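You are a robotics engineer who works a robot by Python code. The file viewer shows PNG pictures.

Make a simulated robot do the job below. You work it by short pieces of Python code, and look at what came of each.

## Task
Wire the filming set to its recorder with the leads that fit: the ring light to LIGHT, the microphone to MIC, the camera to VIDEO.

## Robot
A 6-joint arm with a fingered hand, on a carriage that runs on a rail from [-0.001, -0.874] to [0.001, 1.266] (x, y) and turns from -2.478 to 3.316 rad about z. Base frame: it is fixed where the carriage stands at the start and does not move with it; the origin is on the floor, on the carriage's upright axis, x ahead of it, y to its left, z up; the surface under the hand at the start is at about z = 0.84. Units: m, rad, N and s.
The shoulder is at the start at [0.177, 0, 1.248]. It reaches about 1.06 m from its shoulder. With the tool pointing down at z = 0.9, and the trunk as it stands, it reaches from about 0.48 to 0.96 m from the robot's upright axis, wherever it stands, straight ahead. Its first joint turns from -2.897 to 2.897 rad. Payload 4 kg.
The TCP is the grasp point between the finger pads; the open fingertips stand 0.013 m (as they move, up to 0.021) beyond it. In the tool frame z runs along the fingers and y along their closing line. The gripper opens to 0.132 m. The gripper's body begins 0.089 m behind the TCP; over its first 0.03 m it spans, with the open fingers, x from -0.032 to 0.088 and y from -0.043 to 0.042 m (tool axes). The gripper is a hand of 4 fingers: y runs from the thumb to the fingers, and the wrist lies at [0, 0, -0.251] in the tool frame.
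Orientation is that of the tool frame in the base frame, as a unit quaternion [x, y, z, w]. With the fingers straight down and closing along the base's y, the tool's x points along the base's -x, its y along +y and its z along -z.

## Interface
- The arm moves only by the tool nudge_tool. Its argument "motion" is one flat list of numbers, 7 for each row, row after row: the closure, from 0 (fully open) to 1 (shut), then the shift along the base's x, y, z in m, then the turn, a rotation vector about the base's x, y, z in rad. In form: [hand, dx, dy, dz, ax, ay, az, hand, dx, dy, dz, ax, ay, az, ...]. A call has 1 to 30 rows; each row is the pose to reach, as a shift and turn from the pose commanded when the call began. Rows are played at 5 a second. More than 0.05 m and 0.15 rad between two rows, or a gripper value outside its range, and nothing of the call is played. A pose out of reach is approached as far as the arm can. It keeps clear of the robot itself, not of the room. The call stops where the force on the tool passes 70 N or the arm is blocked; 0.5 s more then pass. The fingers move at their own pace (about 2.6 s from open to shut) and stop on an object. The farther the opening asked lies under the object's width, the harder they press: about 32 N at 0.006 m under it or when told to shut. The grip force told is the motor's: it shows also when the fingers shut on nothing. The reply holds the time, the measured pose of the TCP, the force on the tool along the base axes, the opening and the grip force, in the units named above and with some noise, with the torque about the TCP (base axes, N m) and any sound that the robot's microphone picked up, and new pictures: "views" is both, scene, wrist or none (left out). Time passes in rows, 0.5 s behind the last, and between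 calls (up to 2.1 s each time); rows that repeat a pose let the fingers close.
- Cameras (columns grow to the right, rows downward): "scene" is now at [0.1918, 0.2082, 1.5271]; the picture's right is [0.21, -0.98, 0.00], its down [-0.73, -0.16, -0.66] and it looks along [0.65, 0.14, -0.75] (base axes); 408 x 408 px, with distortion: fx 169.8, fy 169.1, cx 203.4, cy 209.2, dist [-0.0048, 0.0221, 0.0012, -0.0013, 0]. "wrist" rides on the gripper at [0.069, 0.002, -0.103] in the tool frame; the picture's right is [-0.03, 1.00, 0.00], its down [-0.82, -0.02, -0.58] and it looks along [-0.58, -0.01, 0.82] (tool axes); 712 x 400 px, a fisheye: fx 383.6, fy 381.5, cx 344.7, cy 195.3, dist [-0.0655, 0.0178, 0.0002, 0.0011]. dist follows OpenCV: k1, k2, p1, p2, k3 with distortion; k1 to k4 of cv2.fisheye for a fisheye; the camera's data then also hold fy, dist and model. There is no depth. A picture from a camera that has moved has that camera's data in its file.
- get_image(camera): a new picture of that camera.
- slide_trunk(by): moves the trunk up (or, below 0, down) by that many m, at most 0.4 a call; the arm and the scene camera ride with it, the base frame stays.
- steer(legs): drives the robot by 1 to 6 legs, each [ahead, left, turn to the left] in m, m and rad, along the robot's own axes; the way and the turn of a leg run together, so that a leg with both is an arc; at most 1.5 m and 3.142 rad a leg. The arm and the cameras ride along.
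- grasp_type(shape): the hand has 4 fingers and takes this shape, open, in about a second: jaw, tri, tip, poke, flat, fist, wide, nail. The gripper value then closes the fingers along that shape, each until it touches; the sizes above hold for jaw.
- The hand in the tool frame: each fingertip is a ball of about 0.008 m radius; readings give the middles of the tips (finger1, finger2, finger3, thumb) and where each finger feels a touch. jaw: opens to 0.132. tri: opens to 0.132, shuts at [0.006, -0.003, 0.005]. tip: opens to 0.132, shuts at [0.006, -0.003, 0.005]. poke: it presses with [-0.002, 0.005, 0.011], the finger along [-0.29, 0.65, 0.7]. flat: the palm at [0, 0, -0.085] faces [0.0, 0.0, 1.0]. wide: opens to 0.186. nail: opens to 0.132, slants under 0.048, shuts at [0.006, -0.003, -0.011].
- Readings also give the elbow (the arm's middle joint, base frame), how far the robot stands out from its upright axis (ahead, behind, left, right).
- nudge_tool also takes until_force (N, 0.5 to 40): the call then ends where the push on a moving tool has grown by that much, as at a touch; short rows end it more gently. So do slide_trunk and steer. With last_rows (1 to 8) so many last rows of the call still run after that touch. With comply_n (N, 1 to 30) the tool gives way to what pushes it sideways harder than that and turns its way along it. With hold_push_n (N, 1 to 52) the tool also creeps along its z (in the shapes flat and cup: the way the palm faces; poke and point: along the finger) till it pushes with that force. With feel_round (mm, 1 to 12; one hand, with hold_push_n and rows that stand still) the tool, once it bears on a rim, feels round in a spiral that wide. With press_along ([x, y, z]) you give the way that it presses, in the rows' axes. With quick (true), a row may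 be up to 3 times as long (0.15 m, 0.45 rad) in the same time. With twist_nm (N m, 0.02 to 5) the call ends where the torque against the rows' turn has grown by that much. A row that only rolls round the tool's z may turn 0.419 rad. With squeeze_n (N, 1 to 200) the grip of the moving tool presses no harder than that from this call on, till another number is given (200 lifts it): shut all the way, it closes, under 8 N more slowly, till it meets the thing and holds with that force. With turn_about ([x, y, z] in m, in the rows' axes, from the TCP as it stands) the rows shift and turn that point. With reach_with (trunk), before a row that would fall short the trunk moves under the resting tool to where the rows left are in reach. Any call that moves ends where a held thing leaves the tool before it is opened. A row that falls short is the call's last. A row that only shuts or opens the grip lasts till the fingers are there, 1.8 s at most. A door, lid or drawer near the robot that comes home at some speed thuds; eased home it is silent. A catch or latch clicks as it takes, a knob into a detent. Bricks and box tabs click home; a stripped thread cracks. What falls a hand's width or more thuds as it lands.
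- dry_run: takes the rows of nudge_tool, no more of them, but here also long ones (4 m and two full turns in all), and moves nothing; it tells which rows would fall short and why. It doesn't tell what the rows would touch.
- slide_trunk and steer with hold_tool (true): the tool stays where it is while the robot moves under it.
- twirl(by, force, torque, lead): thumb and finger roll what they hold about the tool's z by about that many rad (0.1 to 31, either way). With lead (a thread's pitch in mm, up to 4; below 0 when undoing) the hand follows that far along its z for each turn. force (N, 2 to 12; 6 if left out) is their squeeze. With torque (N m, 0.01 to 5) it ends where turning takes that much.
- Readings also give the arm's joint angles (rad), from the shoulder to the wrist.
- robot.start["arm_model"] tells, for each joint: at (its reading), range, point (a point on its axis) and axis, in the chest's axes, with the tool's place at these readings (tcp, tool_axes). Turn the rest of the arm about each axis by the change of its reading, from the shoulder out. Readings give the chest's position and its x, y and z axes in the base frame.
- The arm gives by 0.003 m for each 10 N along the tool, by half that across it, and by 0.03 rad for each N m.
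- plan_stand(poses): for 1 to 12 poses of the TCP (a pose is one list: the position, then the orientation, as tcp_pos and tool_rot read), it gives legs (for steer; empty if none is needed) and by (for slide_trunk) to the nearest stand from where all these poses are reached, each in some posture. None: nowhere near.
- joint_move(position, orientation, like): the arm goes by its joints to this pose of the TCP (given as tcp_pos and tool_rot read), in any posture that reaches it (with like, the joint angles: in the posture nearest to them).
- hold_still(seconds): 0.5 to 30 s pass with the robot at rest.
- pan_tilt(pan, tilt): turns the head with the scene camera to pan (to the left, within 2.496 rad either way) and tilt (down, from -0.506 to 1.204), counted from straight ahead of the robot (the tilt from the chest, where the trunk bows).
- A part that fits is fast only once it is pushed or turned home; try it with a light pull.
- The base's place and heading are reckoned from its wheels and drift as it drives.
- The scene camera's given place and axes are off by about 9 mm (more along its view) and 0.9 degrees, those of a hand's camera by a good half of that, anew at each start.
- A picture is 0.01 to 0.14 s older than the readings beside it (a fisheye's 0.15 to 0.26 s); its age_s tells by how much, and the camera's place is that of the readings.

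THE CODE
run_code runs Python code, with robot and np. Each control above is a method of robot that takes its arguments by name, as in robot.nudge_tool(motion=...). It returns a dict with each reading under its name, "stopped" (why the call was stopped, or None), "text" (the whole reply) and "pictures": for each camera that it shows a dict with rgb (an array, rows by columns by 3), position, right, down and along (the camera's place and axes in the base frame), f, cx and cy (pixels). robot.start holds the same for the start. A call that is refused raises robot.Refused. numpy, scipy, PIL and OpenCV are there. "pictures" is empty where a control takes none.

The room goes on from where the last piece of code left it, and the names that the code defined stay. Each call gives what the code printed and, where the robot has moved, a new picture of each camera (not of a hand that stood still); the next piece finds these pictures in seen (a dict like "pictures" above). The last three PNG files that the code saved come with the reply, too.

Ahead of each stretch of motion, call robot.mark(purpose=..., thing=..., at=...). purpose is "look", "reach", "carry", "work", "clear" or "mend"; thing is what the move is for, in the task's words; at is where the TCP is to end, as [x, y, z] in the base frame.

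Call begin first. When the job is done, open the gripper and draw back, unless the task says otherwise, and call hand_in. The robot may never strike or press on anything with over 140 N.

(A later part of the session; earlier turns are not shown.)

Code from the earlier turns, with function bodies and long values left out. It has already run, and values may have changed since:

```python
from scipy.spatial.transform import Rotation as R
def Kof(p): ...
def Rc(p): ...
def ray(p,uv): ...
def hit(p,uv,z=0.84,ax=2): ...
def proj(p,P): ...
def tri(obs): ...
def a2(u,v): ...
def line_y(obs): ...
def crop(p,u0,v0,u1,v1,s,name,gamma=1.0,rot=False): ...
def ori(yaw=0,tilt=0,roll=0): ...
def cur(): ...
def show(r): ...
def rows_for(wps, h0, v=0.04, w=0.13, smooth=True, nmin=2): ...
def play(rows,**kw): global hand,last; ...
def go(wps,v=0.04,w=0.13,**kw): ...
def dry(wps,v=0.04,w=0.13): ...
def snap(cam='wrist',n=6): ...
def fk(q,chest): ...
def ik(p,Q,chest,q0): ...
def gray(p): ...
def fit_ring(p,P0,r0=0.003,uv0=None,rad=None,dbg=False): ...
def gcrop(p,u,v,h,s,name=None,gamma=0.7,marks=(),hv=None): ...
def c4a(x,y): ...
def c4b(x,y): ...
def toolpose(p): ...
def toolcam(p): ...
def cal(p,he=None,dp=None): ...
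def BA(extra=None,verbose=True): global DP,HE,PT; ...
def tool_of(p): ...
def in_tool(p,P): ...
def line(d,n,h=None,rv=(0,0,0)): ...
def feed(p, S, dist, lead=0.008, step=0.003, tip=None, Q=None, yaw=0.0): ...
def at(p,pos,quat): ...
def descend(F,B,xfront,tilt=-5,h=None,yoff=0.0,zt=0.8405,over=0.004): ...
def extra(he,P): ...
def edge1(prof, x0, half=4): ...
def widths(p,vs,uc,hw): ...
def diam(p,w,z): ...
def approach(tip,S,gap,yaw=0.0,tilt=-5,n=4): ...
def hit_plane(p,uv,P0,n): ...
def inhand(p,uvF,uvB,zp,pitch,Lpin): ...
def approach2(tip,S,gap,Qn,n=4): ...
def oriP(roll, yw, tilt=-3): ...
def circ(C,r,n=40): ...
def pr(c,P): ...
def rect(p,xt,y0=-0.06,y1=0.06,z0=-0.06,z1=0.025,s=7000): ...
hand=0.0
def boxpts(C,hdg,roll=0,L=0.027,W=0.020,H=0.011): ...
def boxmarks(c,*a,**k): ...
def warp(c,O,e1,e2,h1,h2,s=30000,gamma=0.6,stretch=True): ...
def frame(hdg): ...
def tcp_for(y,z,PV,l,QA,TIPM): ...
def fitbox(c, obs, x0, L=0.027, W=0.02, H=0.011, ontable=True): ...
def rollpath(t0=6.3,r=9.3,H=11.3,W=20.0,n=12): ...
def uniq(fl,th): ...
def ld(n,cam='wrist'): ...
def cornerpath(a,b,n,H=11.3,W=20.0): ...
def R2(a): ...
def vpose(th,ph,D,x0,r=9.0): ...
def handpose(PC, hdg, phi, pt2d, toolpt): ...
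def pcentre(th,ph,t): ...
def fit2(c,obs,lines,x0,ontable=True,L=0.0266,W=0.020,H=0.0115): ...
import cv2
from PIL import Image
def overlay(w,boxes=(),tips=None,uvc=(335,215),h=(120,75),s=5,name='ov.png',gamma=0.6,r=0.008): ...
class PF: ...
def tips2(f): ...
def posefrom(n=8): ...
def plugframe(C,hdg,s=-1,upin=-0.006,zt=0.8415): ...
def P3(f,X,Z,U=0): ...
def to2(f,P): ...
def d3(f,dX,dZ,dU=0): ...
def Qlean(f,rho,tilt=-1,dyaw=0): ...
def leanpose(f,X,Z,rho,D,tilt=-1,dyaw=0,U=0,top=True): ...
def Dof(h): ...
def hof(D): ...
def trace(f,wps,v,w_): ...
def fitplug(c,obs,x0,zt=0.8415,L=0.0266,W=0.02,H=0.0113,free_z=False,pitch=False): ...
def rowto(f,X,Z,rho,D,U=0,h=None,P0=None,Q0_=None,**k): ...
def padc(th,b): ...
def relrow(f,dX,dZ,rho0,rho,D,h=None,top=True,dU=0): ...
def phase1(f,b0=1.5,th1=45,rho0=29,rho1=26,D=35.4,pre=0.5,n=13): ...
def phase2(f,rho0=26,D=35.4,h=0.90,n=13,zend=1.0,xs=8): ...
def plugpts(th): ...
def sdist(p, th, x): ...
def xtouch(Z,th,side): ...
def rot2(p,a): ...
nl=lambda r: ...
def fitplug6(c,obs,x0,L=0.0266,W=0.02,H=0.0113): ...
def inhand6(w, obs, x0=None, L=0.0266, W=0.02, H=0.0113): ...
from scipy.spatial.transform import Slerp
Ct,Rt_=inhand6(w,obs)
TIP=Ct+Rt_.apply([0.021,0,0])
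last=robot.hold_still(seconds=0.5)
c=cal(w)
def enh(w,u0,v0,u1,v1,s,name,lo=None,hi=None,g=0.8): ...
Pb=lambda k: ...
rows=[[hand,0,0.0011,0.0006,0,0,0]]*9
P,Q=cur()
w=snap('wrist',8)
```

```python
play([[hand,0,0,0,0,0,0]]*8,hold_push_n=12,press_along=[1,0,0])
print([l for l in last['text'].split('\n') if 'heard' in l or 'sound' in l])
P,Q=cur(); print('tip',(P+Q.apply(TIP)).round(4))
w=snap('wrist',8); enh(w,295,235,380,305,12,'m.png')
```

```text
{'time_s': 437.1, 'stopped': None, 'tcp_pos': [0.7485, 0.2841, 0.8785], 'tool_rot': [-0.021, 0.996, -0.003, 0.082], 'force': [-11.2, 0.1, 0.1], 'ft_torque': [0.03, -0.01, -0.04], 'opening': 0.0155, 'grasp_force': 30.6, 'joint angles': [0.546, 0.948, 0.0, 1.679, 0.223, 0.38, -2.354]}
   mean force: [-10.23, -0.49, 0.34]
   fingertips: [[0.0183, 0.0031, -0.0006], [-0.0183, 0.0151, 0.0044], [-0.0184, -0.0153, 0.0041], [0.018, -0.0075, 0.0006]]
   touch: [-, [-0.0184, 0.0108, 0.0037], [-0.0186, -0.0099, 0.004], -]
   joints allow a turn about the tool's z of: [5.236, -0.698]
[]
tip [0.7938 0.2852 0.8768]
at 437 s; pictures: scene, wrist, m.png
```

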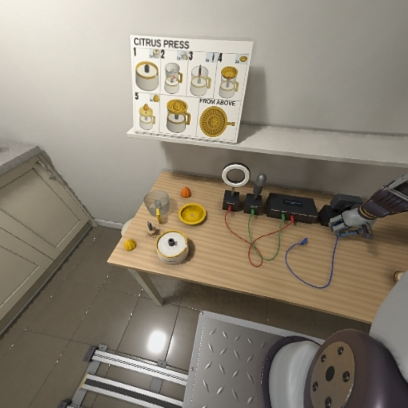

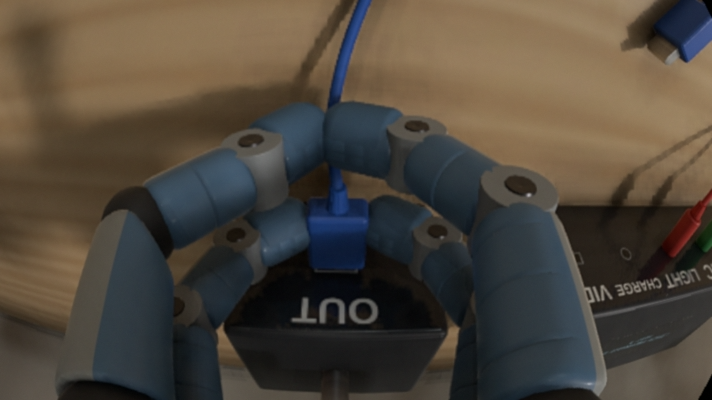

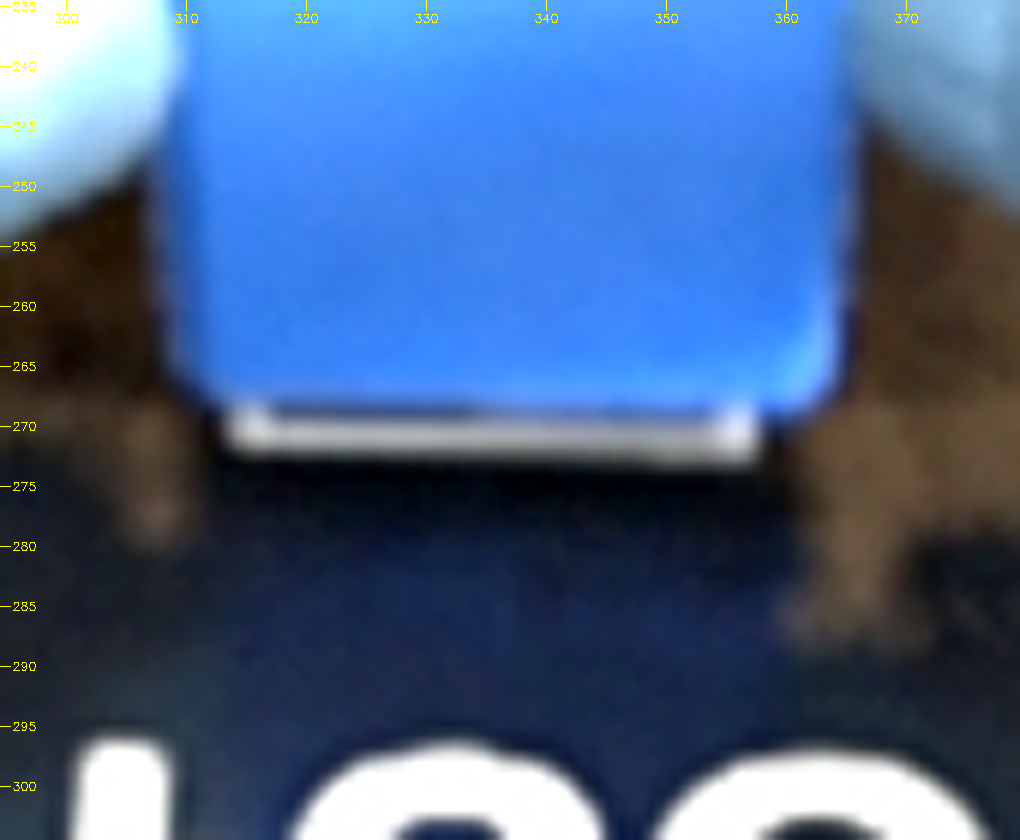

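```python
play([[hand,0,0,0,0,0,0]]*8,hold_push_n=18,press_along=[1,0,0])
print([l for l in last['text'].split('\n') if 'heard' in l or 'sound' in l])
P,Q=cur(); print('tip',(P+Q.apply(TIP)).round(4))
w=snap('wrist',8); enh(w,295,235,380,305,12,'m.png')
```

```text
{'time_s': 438.8, 'stopped': None, 'tcp_pos': [0.7536, 0.285, 0.8785], 'tool_rot': [-0.021, 0.996, -0.002, 0.082], 'force': [-17.8, -1.1, 2.0], 'ft_torque': [0.01, -0.02, 0.01], 'opening': 0.0156, 'grasp_force': 31.2, 'joint angles': [0.543, 0.955, 0.0, 1.66, 0.215, 0.394, -2.344]}
   mean force: [-13.6, -0.49, 1.53]
   fingertips: [[0.0183, 0.0031, -0.0006], [-0.0183, 0.0151, 0.0044], [-0.0184, -0.0153, 0.0041], [0.018, -0.0075, 0.0006]]
   touch: [-, [-0.0179, 0.0105, 0.0038], [-0.0193, -0.0103, 0.0039], -]
   joints allow a turn about the tool's z of: [5.236, -0.698]
   heard: snap
['heard: snap']
tip [0.7989 0.2861 0.8768]
at 439 s; pictures: scene, wrist, m.png
```

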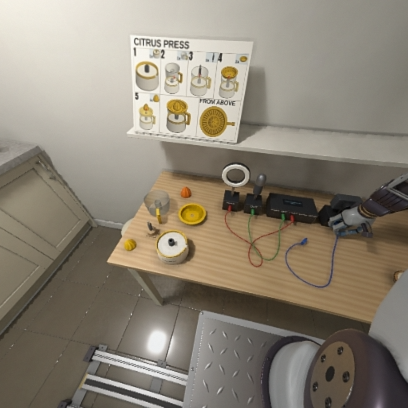

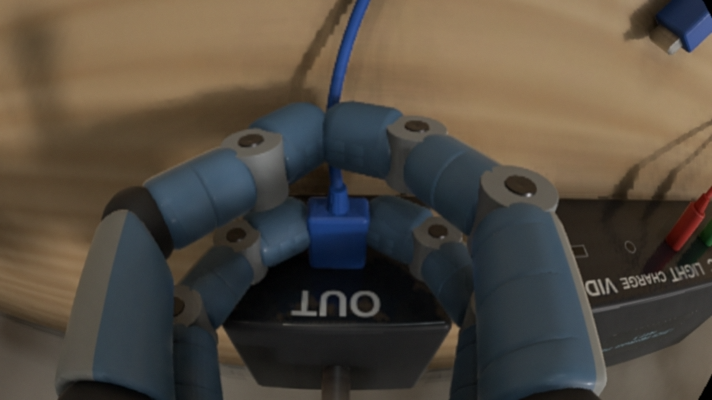

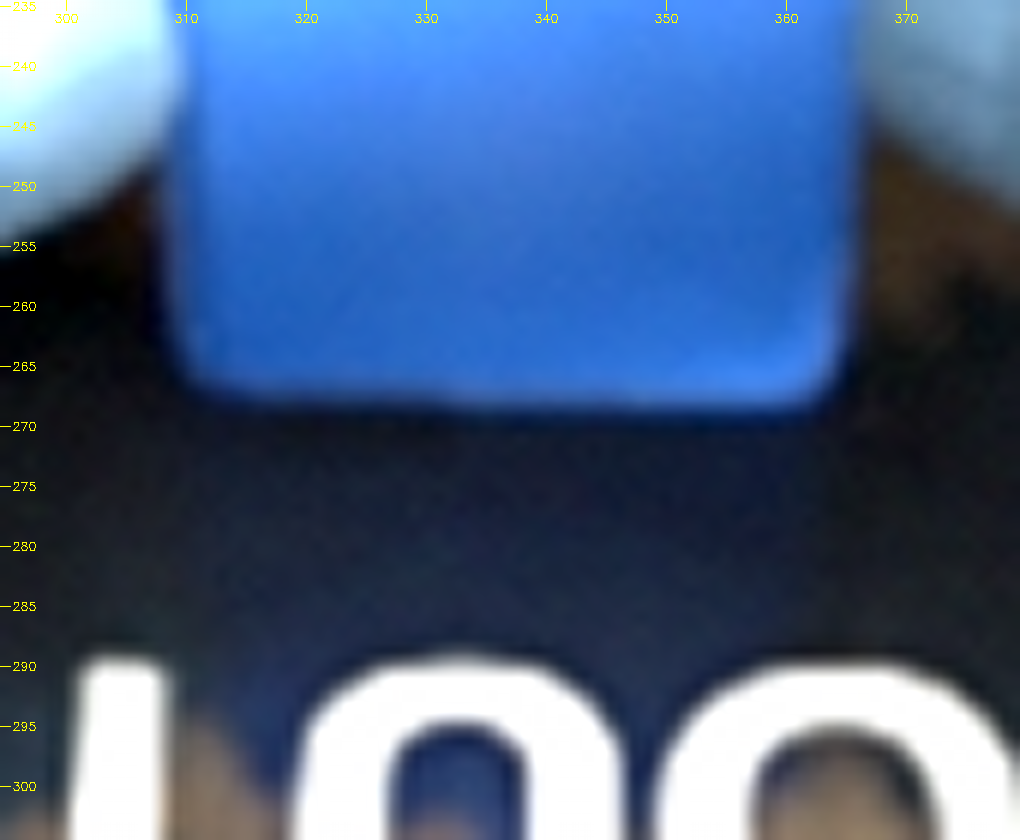

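```python
robot.mark(purpose='work',thing='blue plug in the camera OUT socket: light pull',at=[0.7505,0.285,0.8785])
rows=[[hand,-0.003,0,0,0,0,0],[hand,-0.0058,0,0,0,0,0],[hand,-0.0075,0,0,0,0,0],[hand,-0.0085,0,0,0,0,0],[hand,-0.0085,0,0,0,0,0]]
play(rows)
P,Q=cur(); print('tip',(P+Q.apply(TIP)).round(4))
w=snap('wrist',8); enh(w,295,235,380,305,12,'m.png')
```

```text
{'time_s': 439.9, 'stopped': None, 'tcp_pos': [0.7523, 0.285, 0.8788], 'tool_rot': [-0.02, 0.996, -0.004, 0.084], 'force': [1.1, -0.7, -1.4], 'ft_torque': [-0.01, 0.02, -0.06], 'opening': 0.0156, 'grasp_force': 30.3, 'joint angles': [0.545, 0.948, 0.0, 1.672, 0.222, 0.382, -2.353]}
   fingertips: [[0.0183, 0.0031, -0.0006], [-0.0183, 0.0151, 0.0044], [-0.0184, -0.0153, 0.0041], [0.018, -0.0075, 0.0006]]
   touch: [-, [-0.0179, 0.0114, 0.0044], [-0.0193, -0.0101, 0.0042], -]
   joints allow a turn about the tool's z of: [5.236, -0.698]
tip [0.7976 0.286  0.8772]
at 440 s; pictures: scene, wrist, m.png
```

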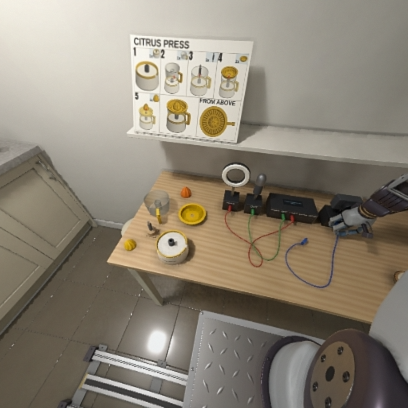

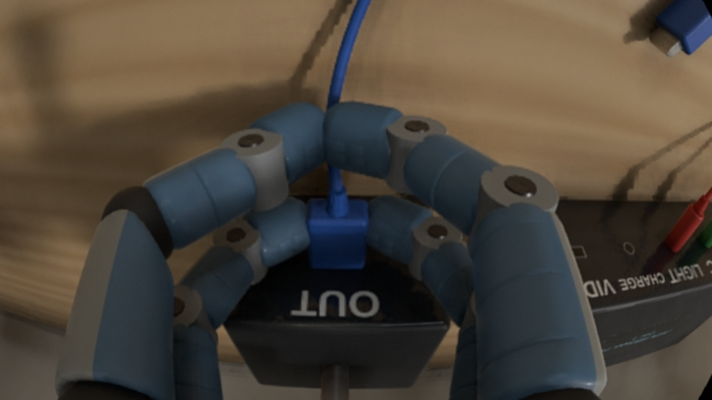

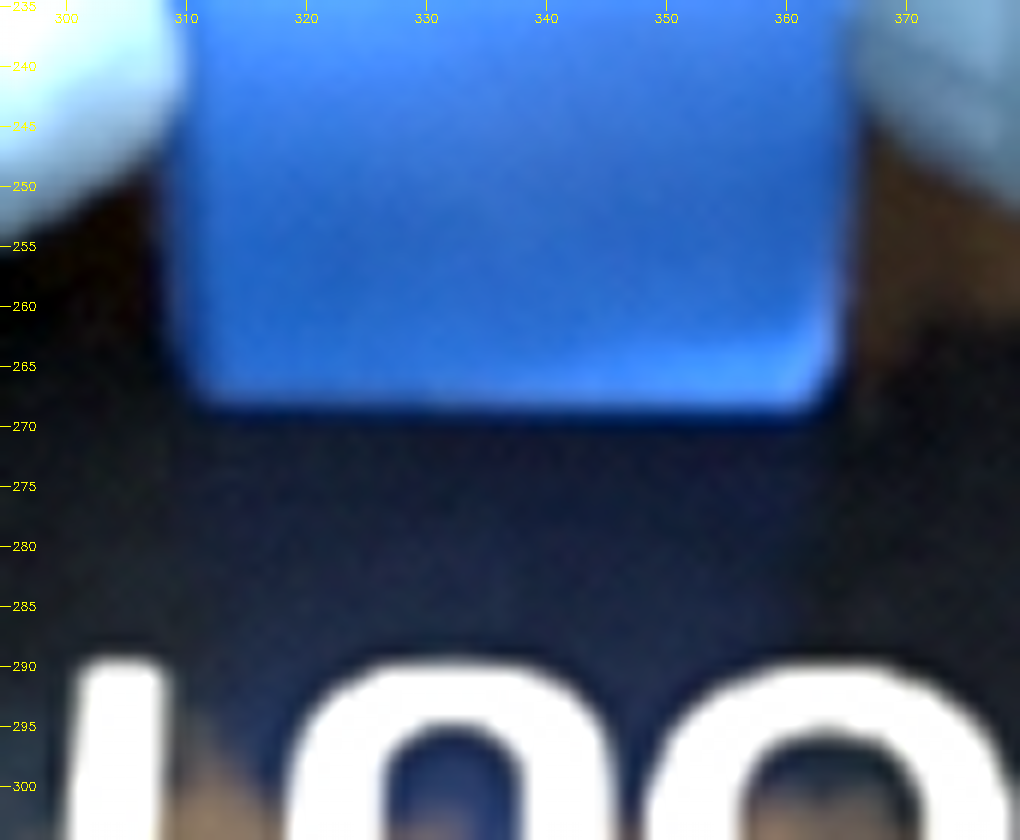

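```python
play([[hand,-0.0017,0,0,0,0,0]]*3)
P,Q=cur(); print('tip',(P+Q.apply(TIP)).round(4))
w=snap('wrist',8); enh(w,295,235,380,305,12,'m.png')
s=snap('scene',8)
crop(s,265,215,355,305,10,'sB.png',0.8)
crop(w,600,0,712,90,9,'wB.png',0.6)
```

```text
{'time_s': 440.6, 'stopped': None, 'tcp_pos': [0.752, 0.285, 0.8789], 'tool_rot': [-0.021, 0.996, -0.006, 0.085], 'force': [5.3, -0.5, -0.6], 'ft_torque': [0.03, 0.0, -0.05], 'opening': 0.0156, 'grasp_force': 30.7, 'joint angles': [0.545, 0.946, 0.0, 1.677, 0.225, 0.377, -2.356]}
   mean force: [4.97, -0.32, -1.05]
   fingertips: [[0.0183, 0.0031, -0.0006], [-0.0183, 0.0151, 0.0044], [-0.0184, -0.0153, 0.0041], [0.018, -0.0075, 0.0006]]
   touch: [-, [-0.0176, 0.011, 0.0042], [-0.0187, -0.01, 0.0041], -]
   joints allow a turn about the tool's z of: [5.236, -0.524]
tip [0.7973 0.286  0.8774]
at 441 s; pictures: scene, wrist, m.png, sB.png, wB.png
```

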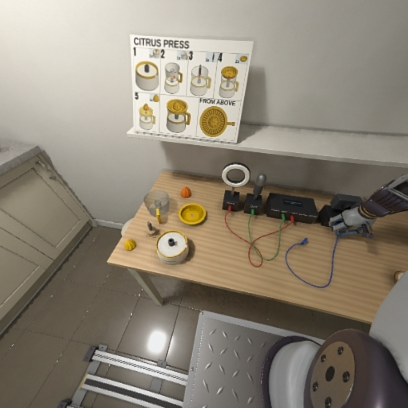

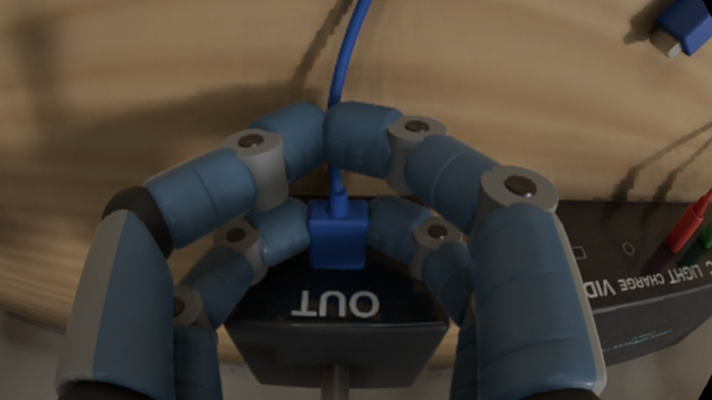

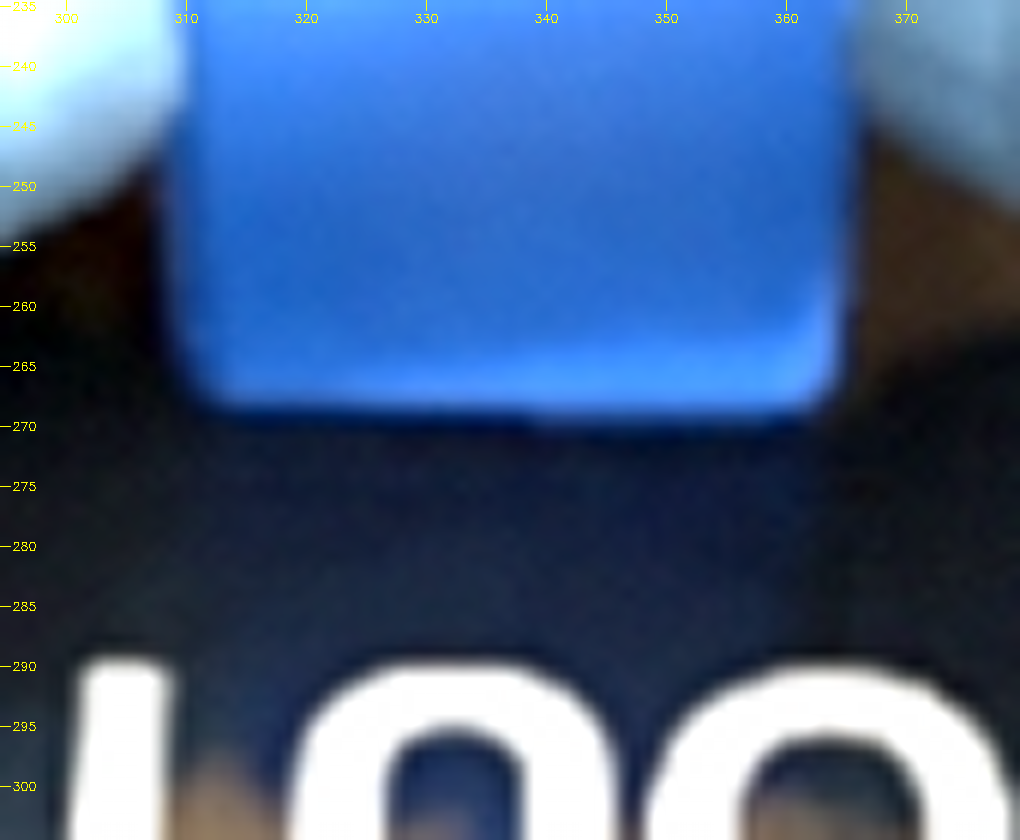

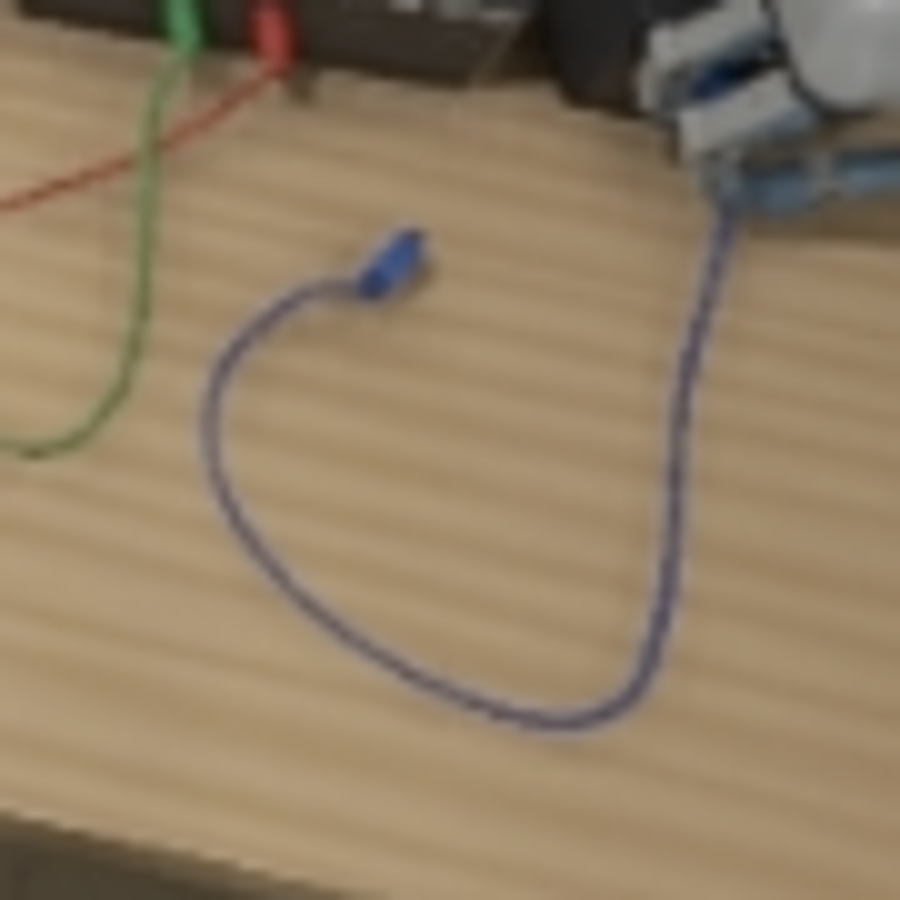

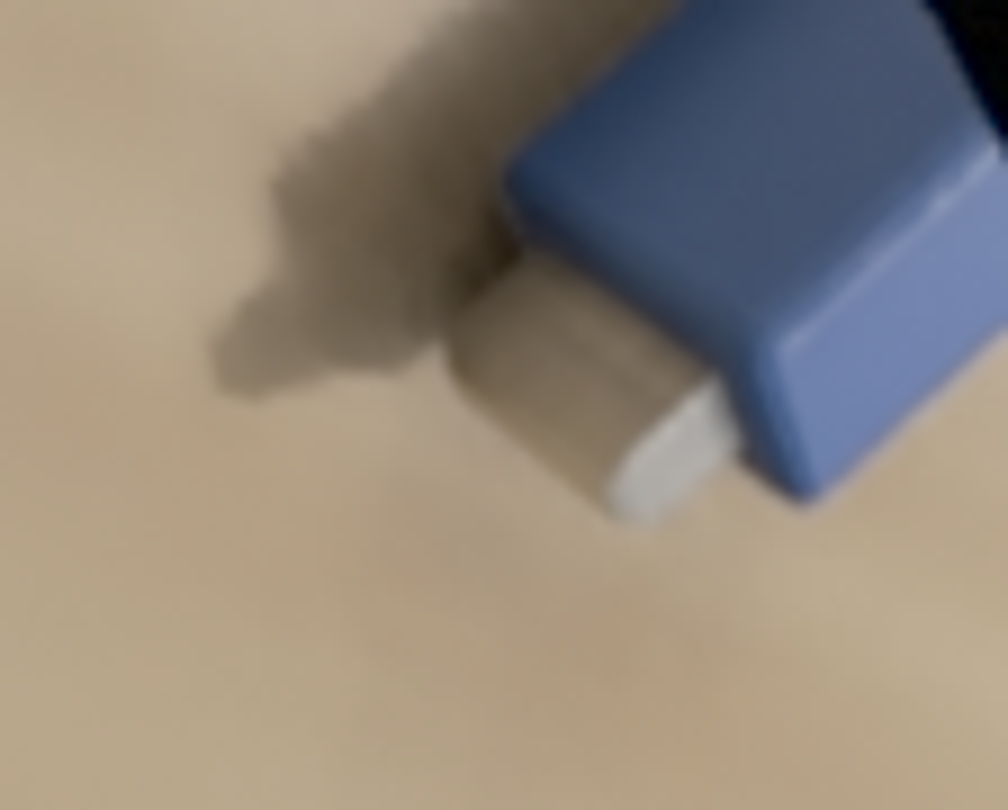

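```python
c=cal(w)
obs={(1,1,-1):(655.8,19.5),(1,-1,-1):(685.2,38.6),(1,-1,1):(689.2,56),(-1,-1,-1):(711,15.3)}
CB,hB,rB=fitplug(c,obs,[0.675,0.423,-25,-90],zt=0.841)
fB=plugframe(CB,hB,-1,-0.004)
P0,Q0_=cur()
hover=leanpose(fB,0.5,38,29,35.6)
sl=Slerp([0,1],R.concatenate([Q0_,hover[1]]))
wps=[(P0+[-0.004,0,0.018],Q0_,0.80),(P0+[-0.022,0.018,0.032],sl(0.15),0.80),(hover[0]+[0.012,-0.02,0.028],sl(0.85),0.856),(hover[0]+[0,0,0.008],hover[1],0.856),(hover[0],hover[1],0.856)]
print(hover[0]); dry(wps,v=0.025,w=0.08)
```

```text
C [0.6795 0.4275 0.8513] hdg -48.2 roll -86.3 pitch 0.0 maxres 8.7
[0.6561 0.4358 0.8753]
16 every row is in reach
fingertips at the last pose, as now bent (base frame): [[0.643, 0.45, 0.878], [0.677, 0.432, 0.879], [0.657, 0.414, 0.864], [0.637, 0.444, 0.871]]
at 441 s; pictures: scene, wrist
```

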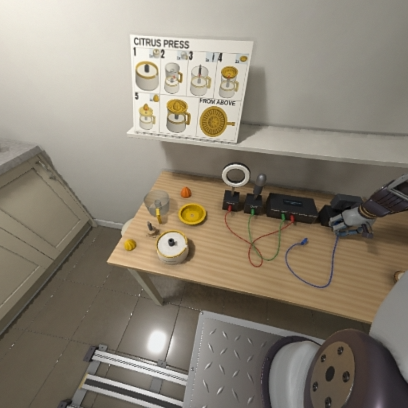

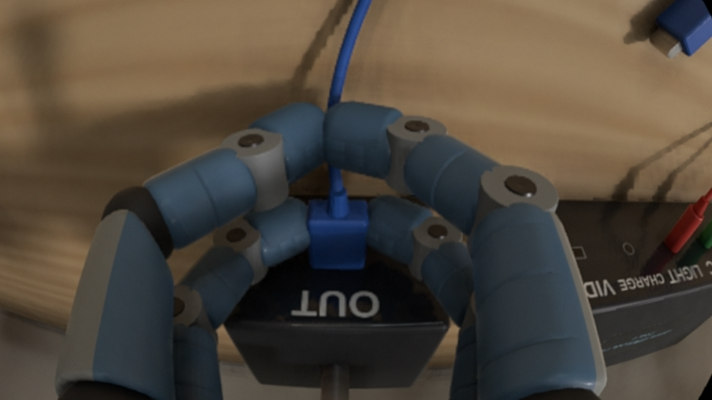

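```python
obs={(1,1,-1):(655.8,19.5),(1,-1,-1):(685.2,38.6),(1,-1,1):(689.2,56)}
CB,hB,rB=fitplug(c,obs,[0.675,0.423,-25,-90],zt=0.841)
for uv in [(685.2,38.6),(709,17),(689.2,56),(711.5,36.5)]: print(hit(c,uv,0.861).round(4))
a,b=hit(c,(686.5,38),0.861),hit(c,(709,17.3),0.861); print(np.degrees(np.arctan2(*(a-b)[1::-1])))
a,b=hit(c,(690.5,55.5),0.861),hit(c,(711.5,36.8),0.861); print(np.degrees(np.arctan2(*(a-b)[1::-1])))
a,b=hit(s,(306.3,238.6),0.858),hit(s,(301.7,243.6),0.858); print(a,b,np.degrees(np.arctan2(*(a-b)[1::-1])))
```

```text
C [0.6764 0.4273 0.851 ] hdg -36.6 roll -90.0 pitch 0.0 maxres 1.9
[0.6838 0.4155 0.861 ]
[0.6703 0.4266 0.861 ]
[0.6901 0.4221 0.861 ]
[0.6775 0.433  0.861 ]
-39.162081132975835
-40.3426698593844
[0.6984 0.4427 0.858 ] [0.6678 0.4661 0.858 ] -37.53201105426934
at 441 s; pictures: none, as the robot has not moved
```

```python
fB=plugframe([0.6766,0.4275],-38.5,-1,-0.004)
P0,Q0_=cur()
hover=leanpose(fB,0.5,36,29,35.6)
sl=Slerp([0,1],R.concatenate([Q0_,hover[1]]))
robot.mark(purpose='clear',thing='blue plug in the camera OUT socket',at=[float(x) for x in (P0+[-0.004,0,0.02]).round(4)])
play([[0.80,0.002,0,0,0,0,0],[0.80,0.002,0,0,0,0,0],[0.80,0.0015,0,0.003,0,0,0],[0.80,-0.002,0,0.018,0,0,0]])
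P0,Q0_=cur()
wps=[(P0+[-0.018,0.018,0.014],sl(0.15),0.80),(hover[0]+[0.012,-0.02,0.028],sl(0.85),0.856),(hover[0]+[0,0,0.008],hover[1],0.856),(hover[0],hover[1],0.856)]
print(last['opening'],last['fingertips'])
if last['stopped'] is None and last['opening']>0.02:
    robot.mark(purpose='reach',thing='blue lead, plug for VIDEO',at=[float(x) for x in hover[0].round(4)])
    rows=rows_for(wps,hand,v=0.022,w=0.075); play(rows+[rows[-1]]*2)
    tips2(fB)
    w=snap('wrist',6)
    overlay(w,[([0.6766,0.4275,0.851],-38.5,-90,0.0266,0.02,0.0113)],uvc=(345,200),h=(75,70),s=8)
```

```text
{'time_s': 441.9, 'stopped': None, 'tcp_pos': [0.7471, 0.2854, 0.8982], 'tool_rot': [-0.022, 0.996, -0.005, 0.085], 'force': [0.6, 0.6, -0.2], 'ft_torque': [0.0, 0.02, 0.0], 'opening': 0.0261, 'grasp_force': 0.1, 'joint angles': [0.548, 0.906, 0.0, 1.7, 0.215, 0.396, -2.347]}
   fingertips: [[0.0179, 0.0213, 0.006], [-0.0188, 0.0206, 0.0053], [-0.0184, -0.0218, 0.0046], [0.0192, -0.0216, 0.005]]
   joints allow a turn about the tool's z of: [5.236, -0.698]
0.0261 [[0.0179, 0.0213, 0.006], [-0.0188, 0.0206, 0.0053], [-0.0184, -0.0218, 0.0046], [0.0192, -0.0216, 0.005]]
Traceback (most recent call last):
  File "code206", line 12, in <module>
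    rows=rows_for(wps,hand,v=0.022,w=0.075); play(rows+[rows[-1]]*2)
                                                  ~~~~^~~~~~~~~~~~~
ValueError: operands could not be broadcast together with shapes (14,7) (2,7)
at 442 s; pictures: scene, wrist
```

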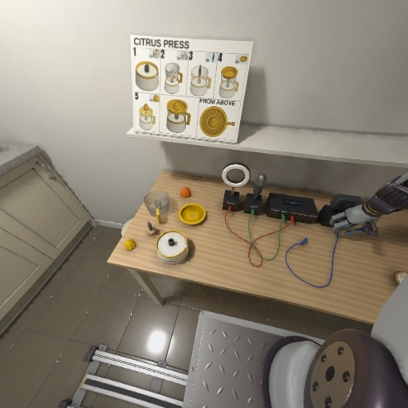

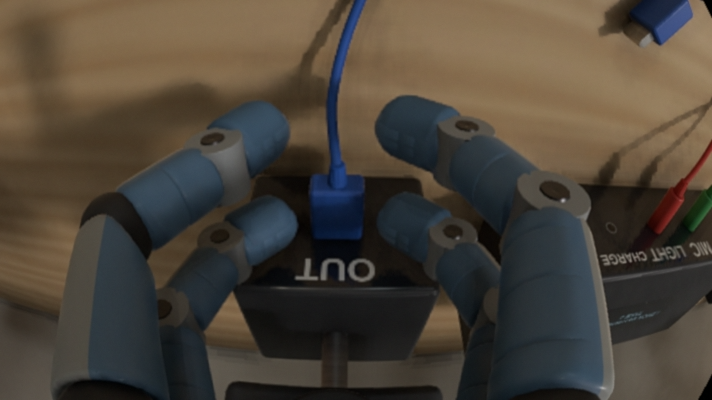

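```python
rows=list(rows_for(wps,hand,v=0.022,w=0.075)); play(rows+[rows[-1]]*2)
tips2(fB)
w=snap('wrist',6)
overlay(w,[([0.6766,0.4275,0.851],-38.5,-90,0.0266,0.02,0.0113)],uvc=(345,200),h=(75,70),s=8)
```

```text
{'time_s': 445.4, 'stopped': None, 'tcp_pos': [0.654, 0.4292, 0.8743], 'tool_rot': [0.318, 0.914, 0.241, 0.074], 'force': [-0.3, 0.2, -0.1], 'ft_torque': [-0.01, 0.01, 0.0], 'opening': 0.0179, 'grasp_force': 0.1, 'joint angles': [0.604, 0.883, 0.0, 2.086, 1.304, 0.529, -2.756]}
   mean force: [0.03, 0.26, -0.43]
   fingertips: [[0.0185, 0.0169, 0.0059], [-0.0184, 0.0168, 0.0054], [-0.0183, -0.0166, 0.0051], [0.0178, -0.0168, 0.0049]]
   joints allow a turn about the tool's z of: [5.76, -0.175]
{'rearL': [-0.9, 36.2, -33.3], 'frontL': [-1.0, 35.9, 3.6], 'frontR': [-30.3, 19.9, 3.4], 'rearR': [-30.8, 20.7, -32.7]}
at 445 s; pictures: scene, wrist, ov.png
```

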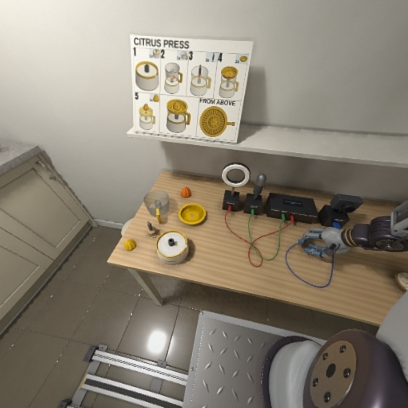

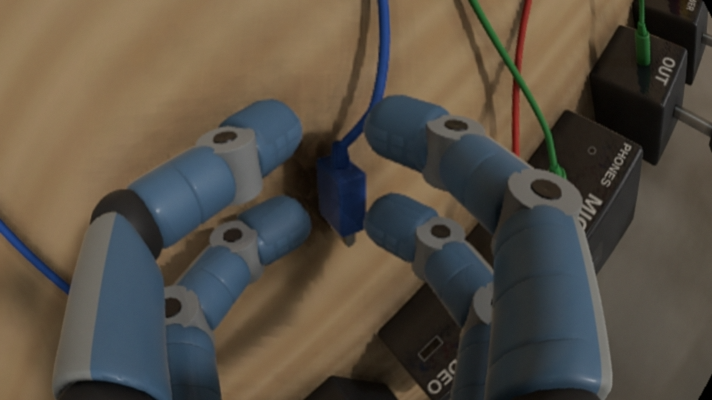

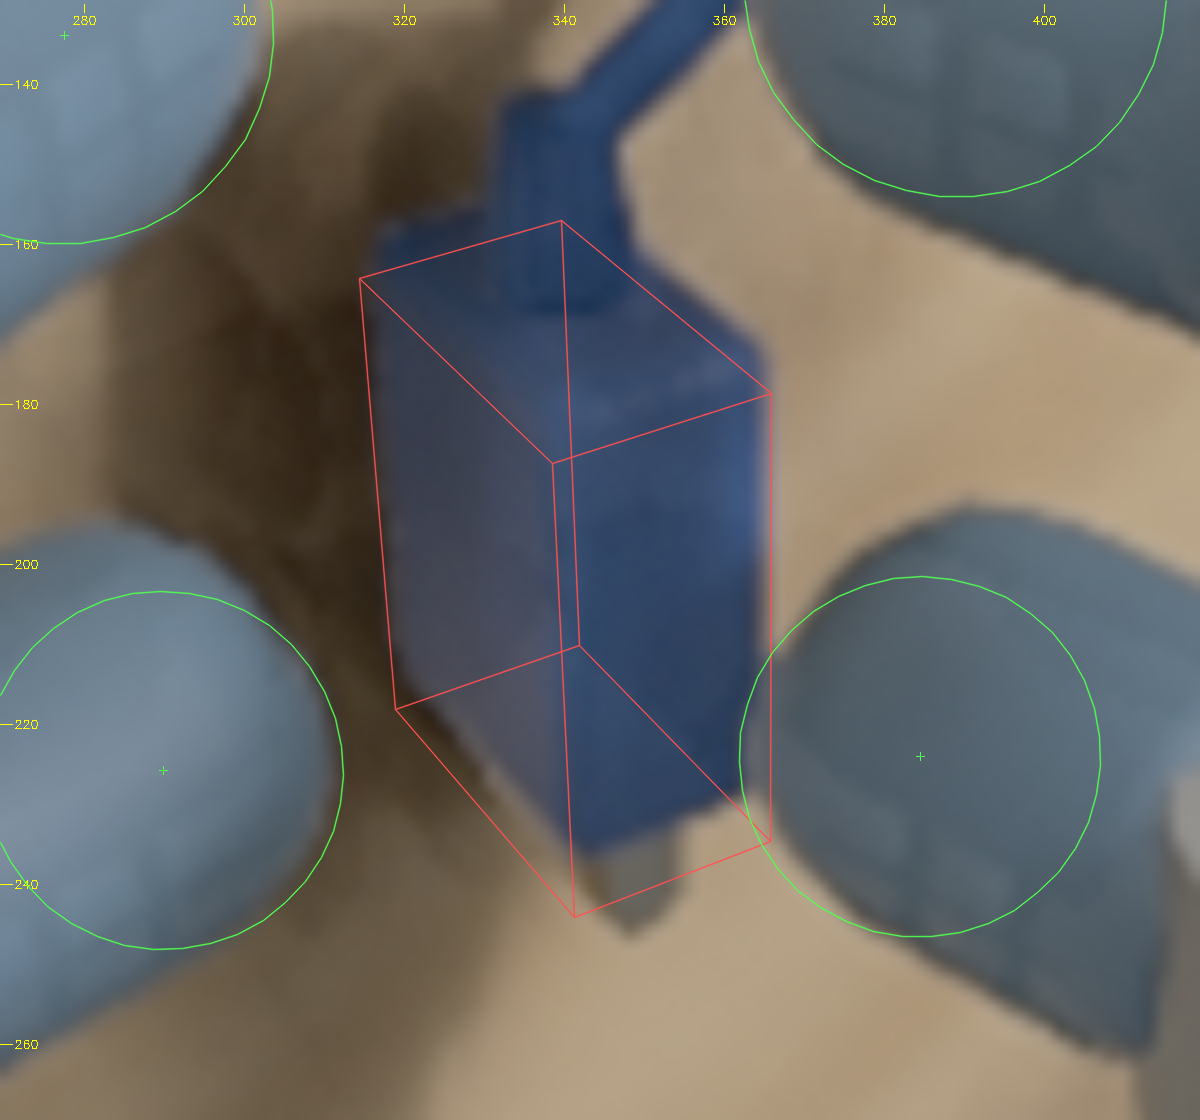

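```python
c=cal(w)
obs={(-1,-1,-1):(338.5,182.5),(-1,-1,1):(366.3,173.5),(1,-1,-1):(341.5,237.5),(-1,1,-1):(315.5,158.3),(1,1,-1):(318.7,212.5)}
for kw in [dict(zt=0.8415),dict(zt=0.8405),dict(free_z=True)]:
    C,hd,ro=fitplug(c,obs,[0.675,0.428,-38,-90],**kw); print(to2(fB,C))
C,hd,ro=fitplug(c,obs,[0.675,0.428,-38,-90],zt=0.8408)
overlay(w,[(C,hd,ro,0.0266,0.02,0.0113)],uvc=(345,200),h=(75,70),s=8)
for uv in [(341,143),(360,128),(376,100),(384,50)]: print(uv,[list(map(float,to2(fB,hit(c,uv,z)).round(1))) for z in (0.843,0.847,0.851)])
```

```text
C [0.6743 0.4293 0.8516] hdg -38.4 roll -88.8 pitch 0.0 maxres 2.0
[-5.614  10.1193  1.0786]
C [0.6752 0.4293 0.8506] hdg -38.6 roll -89.0 pitch 0.0 maxres 1.5
[-5.1334  9.0961  1.8134]
C [0.6772 0.4291 0.8483] hdg -38.9 roll -89.6 pitch 0.0 maxres 1.2
[-4.049   6.789   3.4709]
C [0.6749 0.4293 0.8509] hdg -38.5 roll -88.9 pitch 0.0 maxres 1.7
(341, 143) [[-0.2, 1.5, -16.5], [-2.3, 5.5, -18.7], [-4.4, 9.5, -20.9]]
(360, 128) [[8.5, 1.5, -20.9], [6.1, 5.5, -23.0], [3.7, 9.5, -25.0]]
(376, 100) [[16.1, 1.5, -31.4], [13.4, 5.5, -33.1], [10.8, 9.5, -34.8]]
(384, 50) [[19.8, 1.5, -51.7], [17.0, 5.5, -52.7], [14.3, 9.5, -53.7]]
at 445 s; pictures: ov.png
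```

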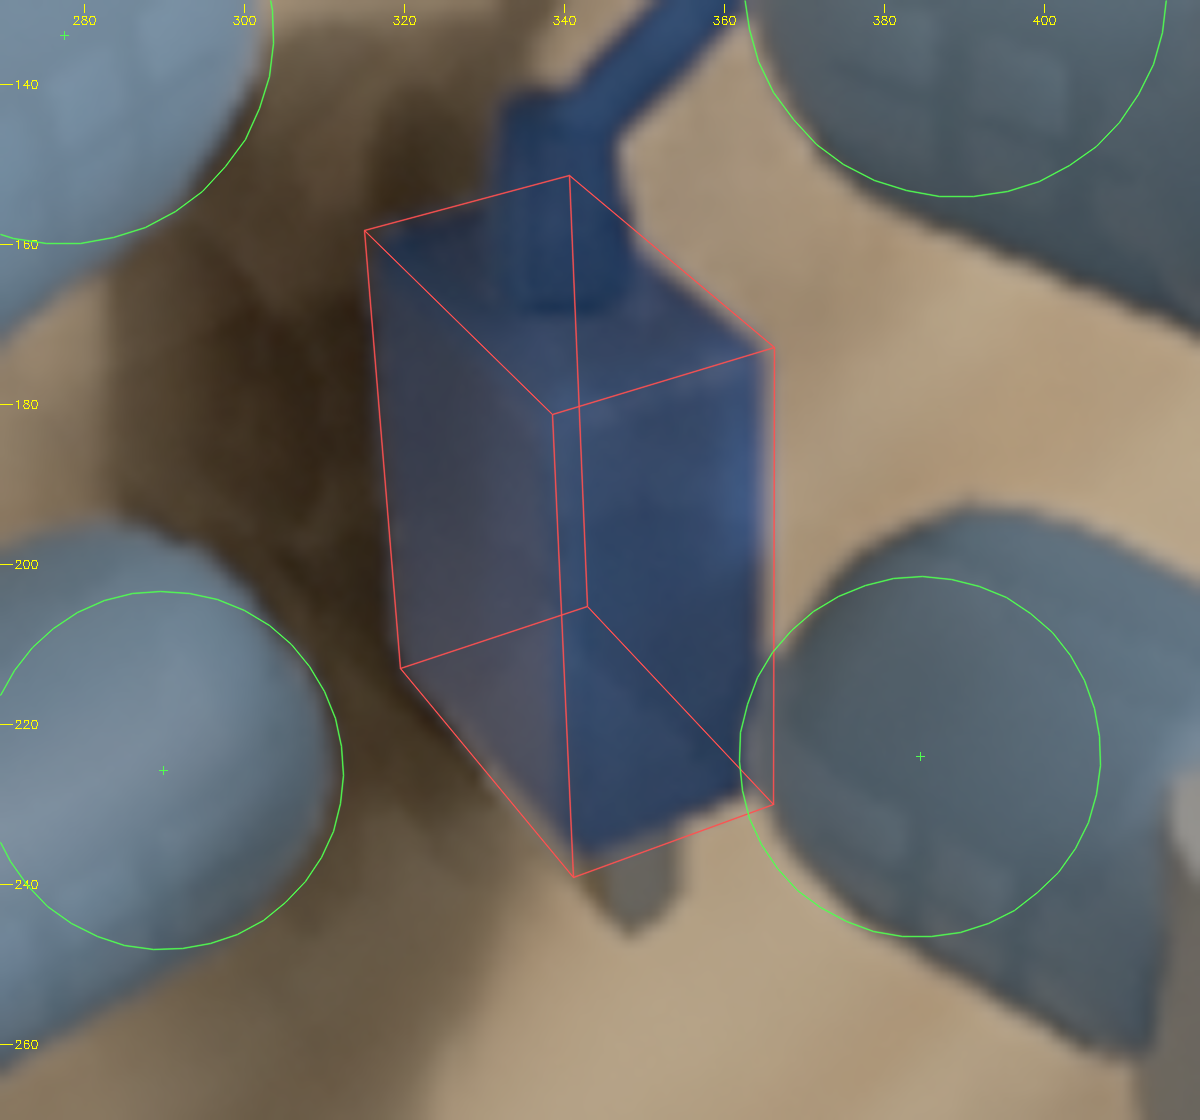

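```python
rows=[[hand,*d3(fB,0,-1.5,-2.2),0,0,0],[hand,*d3(fB,0,-3.8,-4.8),0,0,0],[hand,*d3(fB,0,-5.8,-5.9),0,0,0]]
for k in range(1,12): rows.append([hand,*d3(fB,0,-5.8-0.65*k,-5.9),0,0,0])
robot.mark(purpose='reach',thing='blue lead, plug for VIDEO',at=[float(x) for x in (cur()[0]+d3(fB,0,-9,-5.9)).round(4)])
play(rows,until_force=2.5,squeeze_n=4)
tips2(fB)
w=snap('wrist',6)
overlay(w,[(C,hd,ro,0.0266,0.02,0.0113)],uvc=(335,210),h=(85,75),s=7)
```

```text
{'time_s': 447.4, 'stopped': "stopped in row 7: the force on the tool changed by as much as was asked; the commanded pose now lies on the row's line, as far along as the tool got", 'tcp_pos': [0.6474, 0.434, 0.8651], 'tool_rot': [0.318, 0.914, 0.241, 0.074], 'force': [0.1, -0.1, 1.5], 'ft_torque': [-0.01, -0.03, 0.01], 'opening': 0.0183, 'grasp_force': 0.0, 'joint angles': [0.602, 0.901, 0.0, 2.1, 1.356, 0.522, -2.817]}
   fingertips: [[0.0185, 0.0169, 0.0059], [-0.0176, 0.0178, 0.0045], [-0.0183, -0.0166, 0.0051], [0.0178, -0.0168, 0.0049]]
   touch: [-, [-0.0181, 0.0137, 0.0121], -, -]
   joints allow a turn about the tool's z of: [5.76, -0.175]
   stopped in row 7: the force on the tool changed by as much as was asked; the commanded pose now lies on the row's line, as far along as the tool got
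{'rearL': [-1.2, 27.0, -41.5], 'frontL': [-0.9, 28.0, -5.3], 'frontR': [-30.6, 10.7, -4.7], 'rearR': [-31.1, 11.5, -40.8]}
at 447 s; pictures: scene, wrist, ov.png
```

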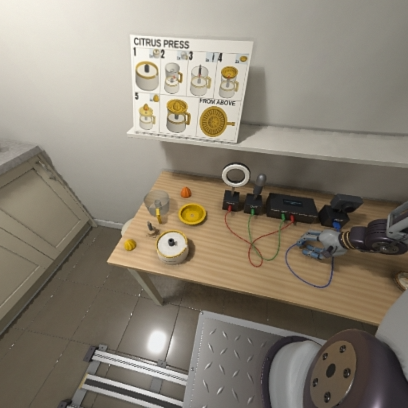

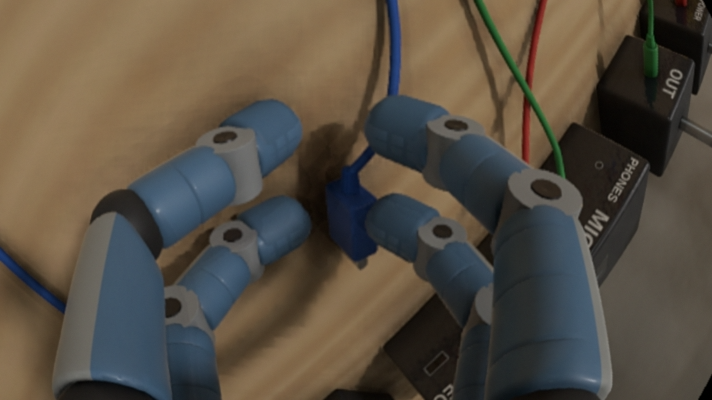

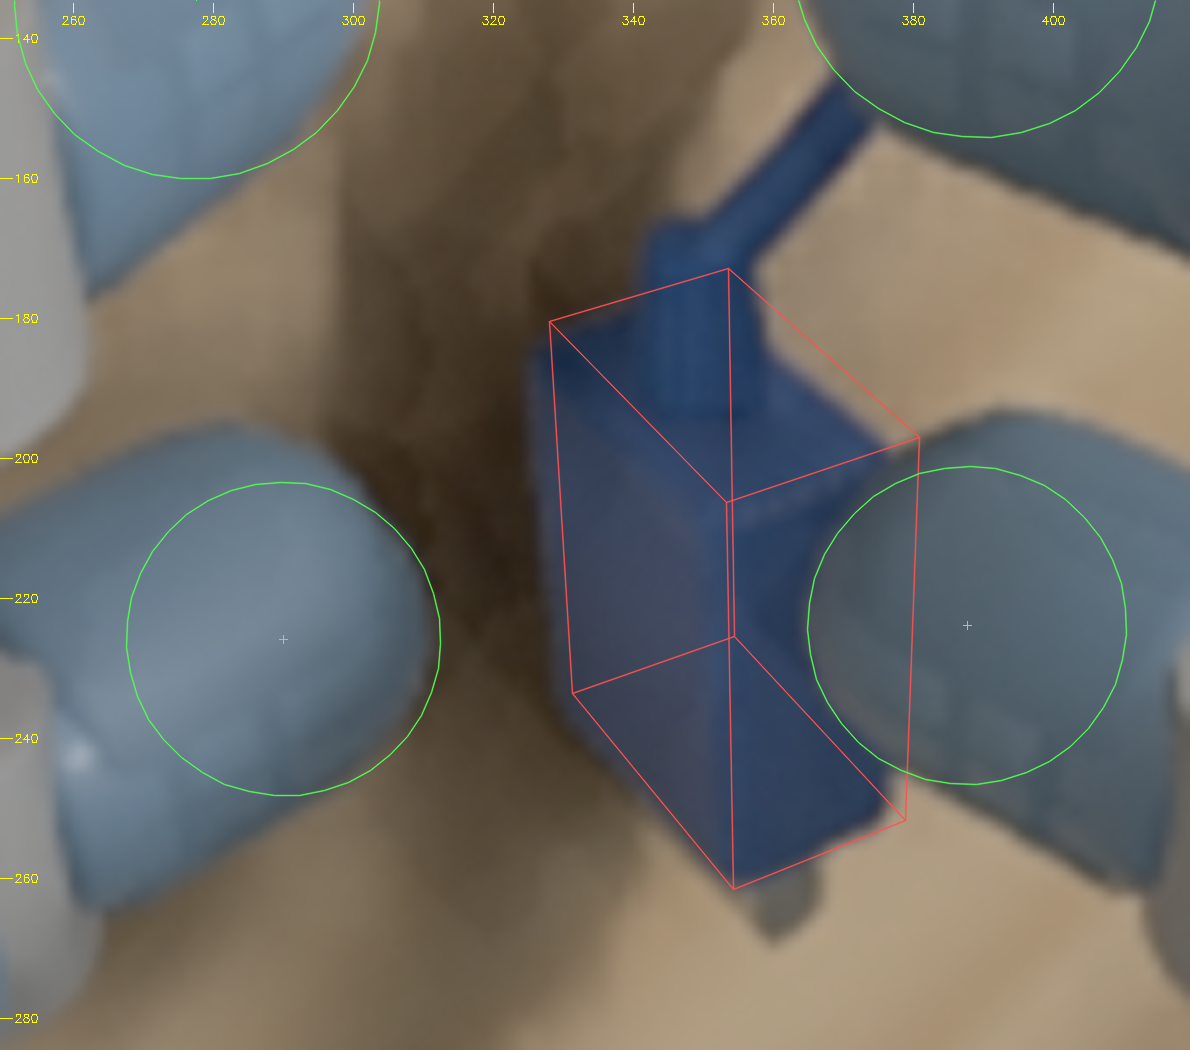

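```python
rp=7.7
rows=phase1(fB,b0=0.7,th1=45,rho0=29,rho1=25.5,D=35.6,pre=0.9,n=11)
robot.mark(purpose='work',thing='blue lead, plug for VIDEO: roll it flat',at=[float(x) for x in (cur()[0]+np.array(rows[-1][1:4])).round(4)])
play(rows)
tips2(fB)
w=snap('wrist',6)
overlay(w,[],uvc=(335,220),h=(70,60),s=8)
```

```text
4 1.2 [1.4 0. ] low Z 9.6
8 1.8 [ 2.9 -0. ] low Z 9.6
12 2.3 [ 4.3 -0.1] low Z 9.5
16 2.8 [ 5.8 -0.3] low Z 9.5
20 3.4 [ 7.2 -0.6] low Z 9.4
25 3.9 [ 8.7 -0.9] low Z 9.2
29 4.4 [10.2 -1.3] low Z 9.0
33 4.8 [11.6 -1.8] low Z 8.8
37 5.3 [13.  -2.3] low Z 8.5
41 5.8 [14.4 -3. ] low Z 8.2
45 6.3 [15.8 -3.7] low Z 7.8
{'time_s': 450.0, 'stopped': None, 'tcp_pos': [0.6568, 0.4456, 0.8619], 'tool_rot': [0.321, 0.92, 0.213, 0.064], 'force': [-0.1, -1.3, 1.8], 'ft_torque': [0.0, -0.05, 0.01], 'opening': 0.0178, 'grasp_force': 0.1, 'joint angles': [0.541, 0.894, 0.0, 2.096, 1.351, 0.461, -2.751]}
   fingertips: [[0.0185, 0.0169, 0.0059], [-0.0183, 0.0188, 0.0056], [-0.0183, -0.0166, 0.0051], [0.0178, -0.0168, 0.0049]]
   touch: [-, [-0.0194, 0.0115, 0.0075], -, -]
   joints allow a turn about the tool's z of: [5.76, -0.175]
{'rearL': [13.9, 22.8, -41.3], 'frontL': [15.6, 23.2, -4.5], 'frontR': [-16.5, 8.3, -4.6], 'rearR': [-16.9, 9.0, -40.7]}
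at 450 s; pictures: scene, wrist, ov.png
```

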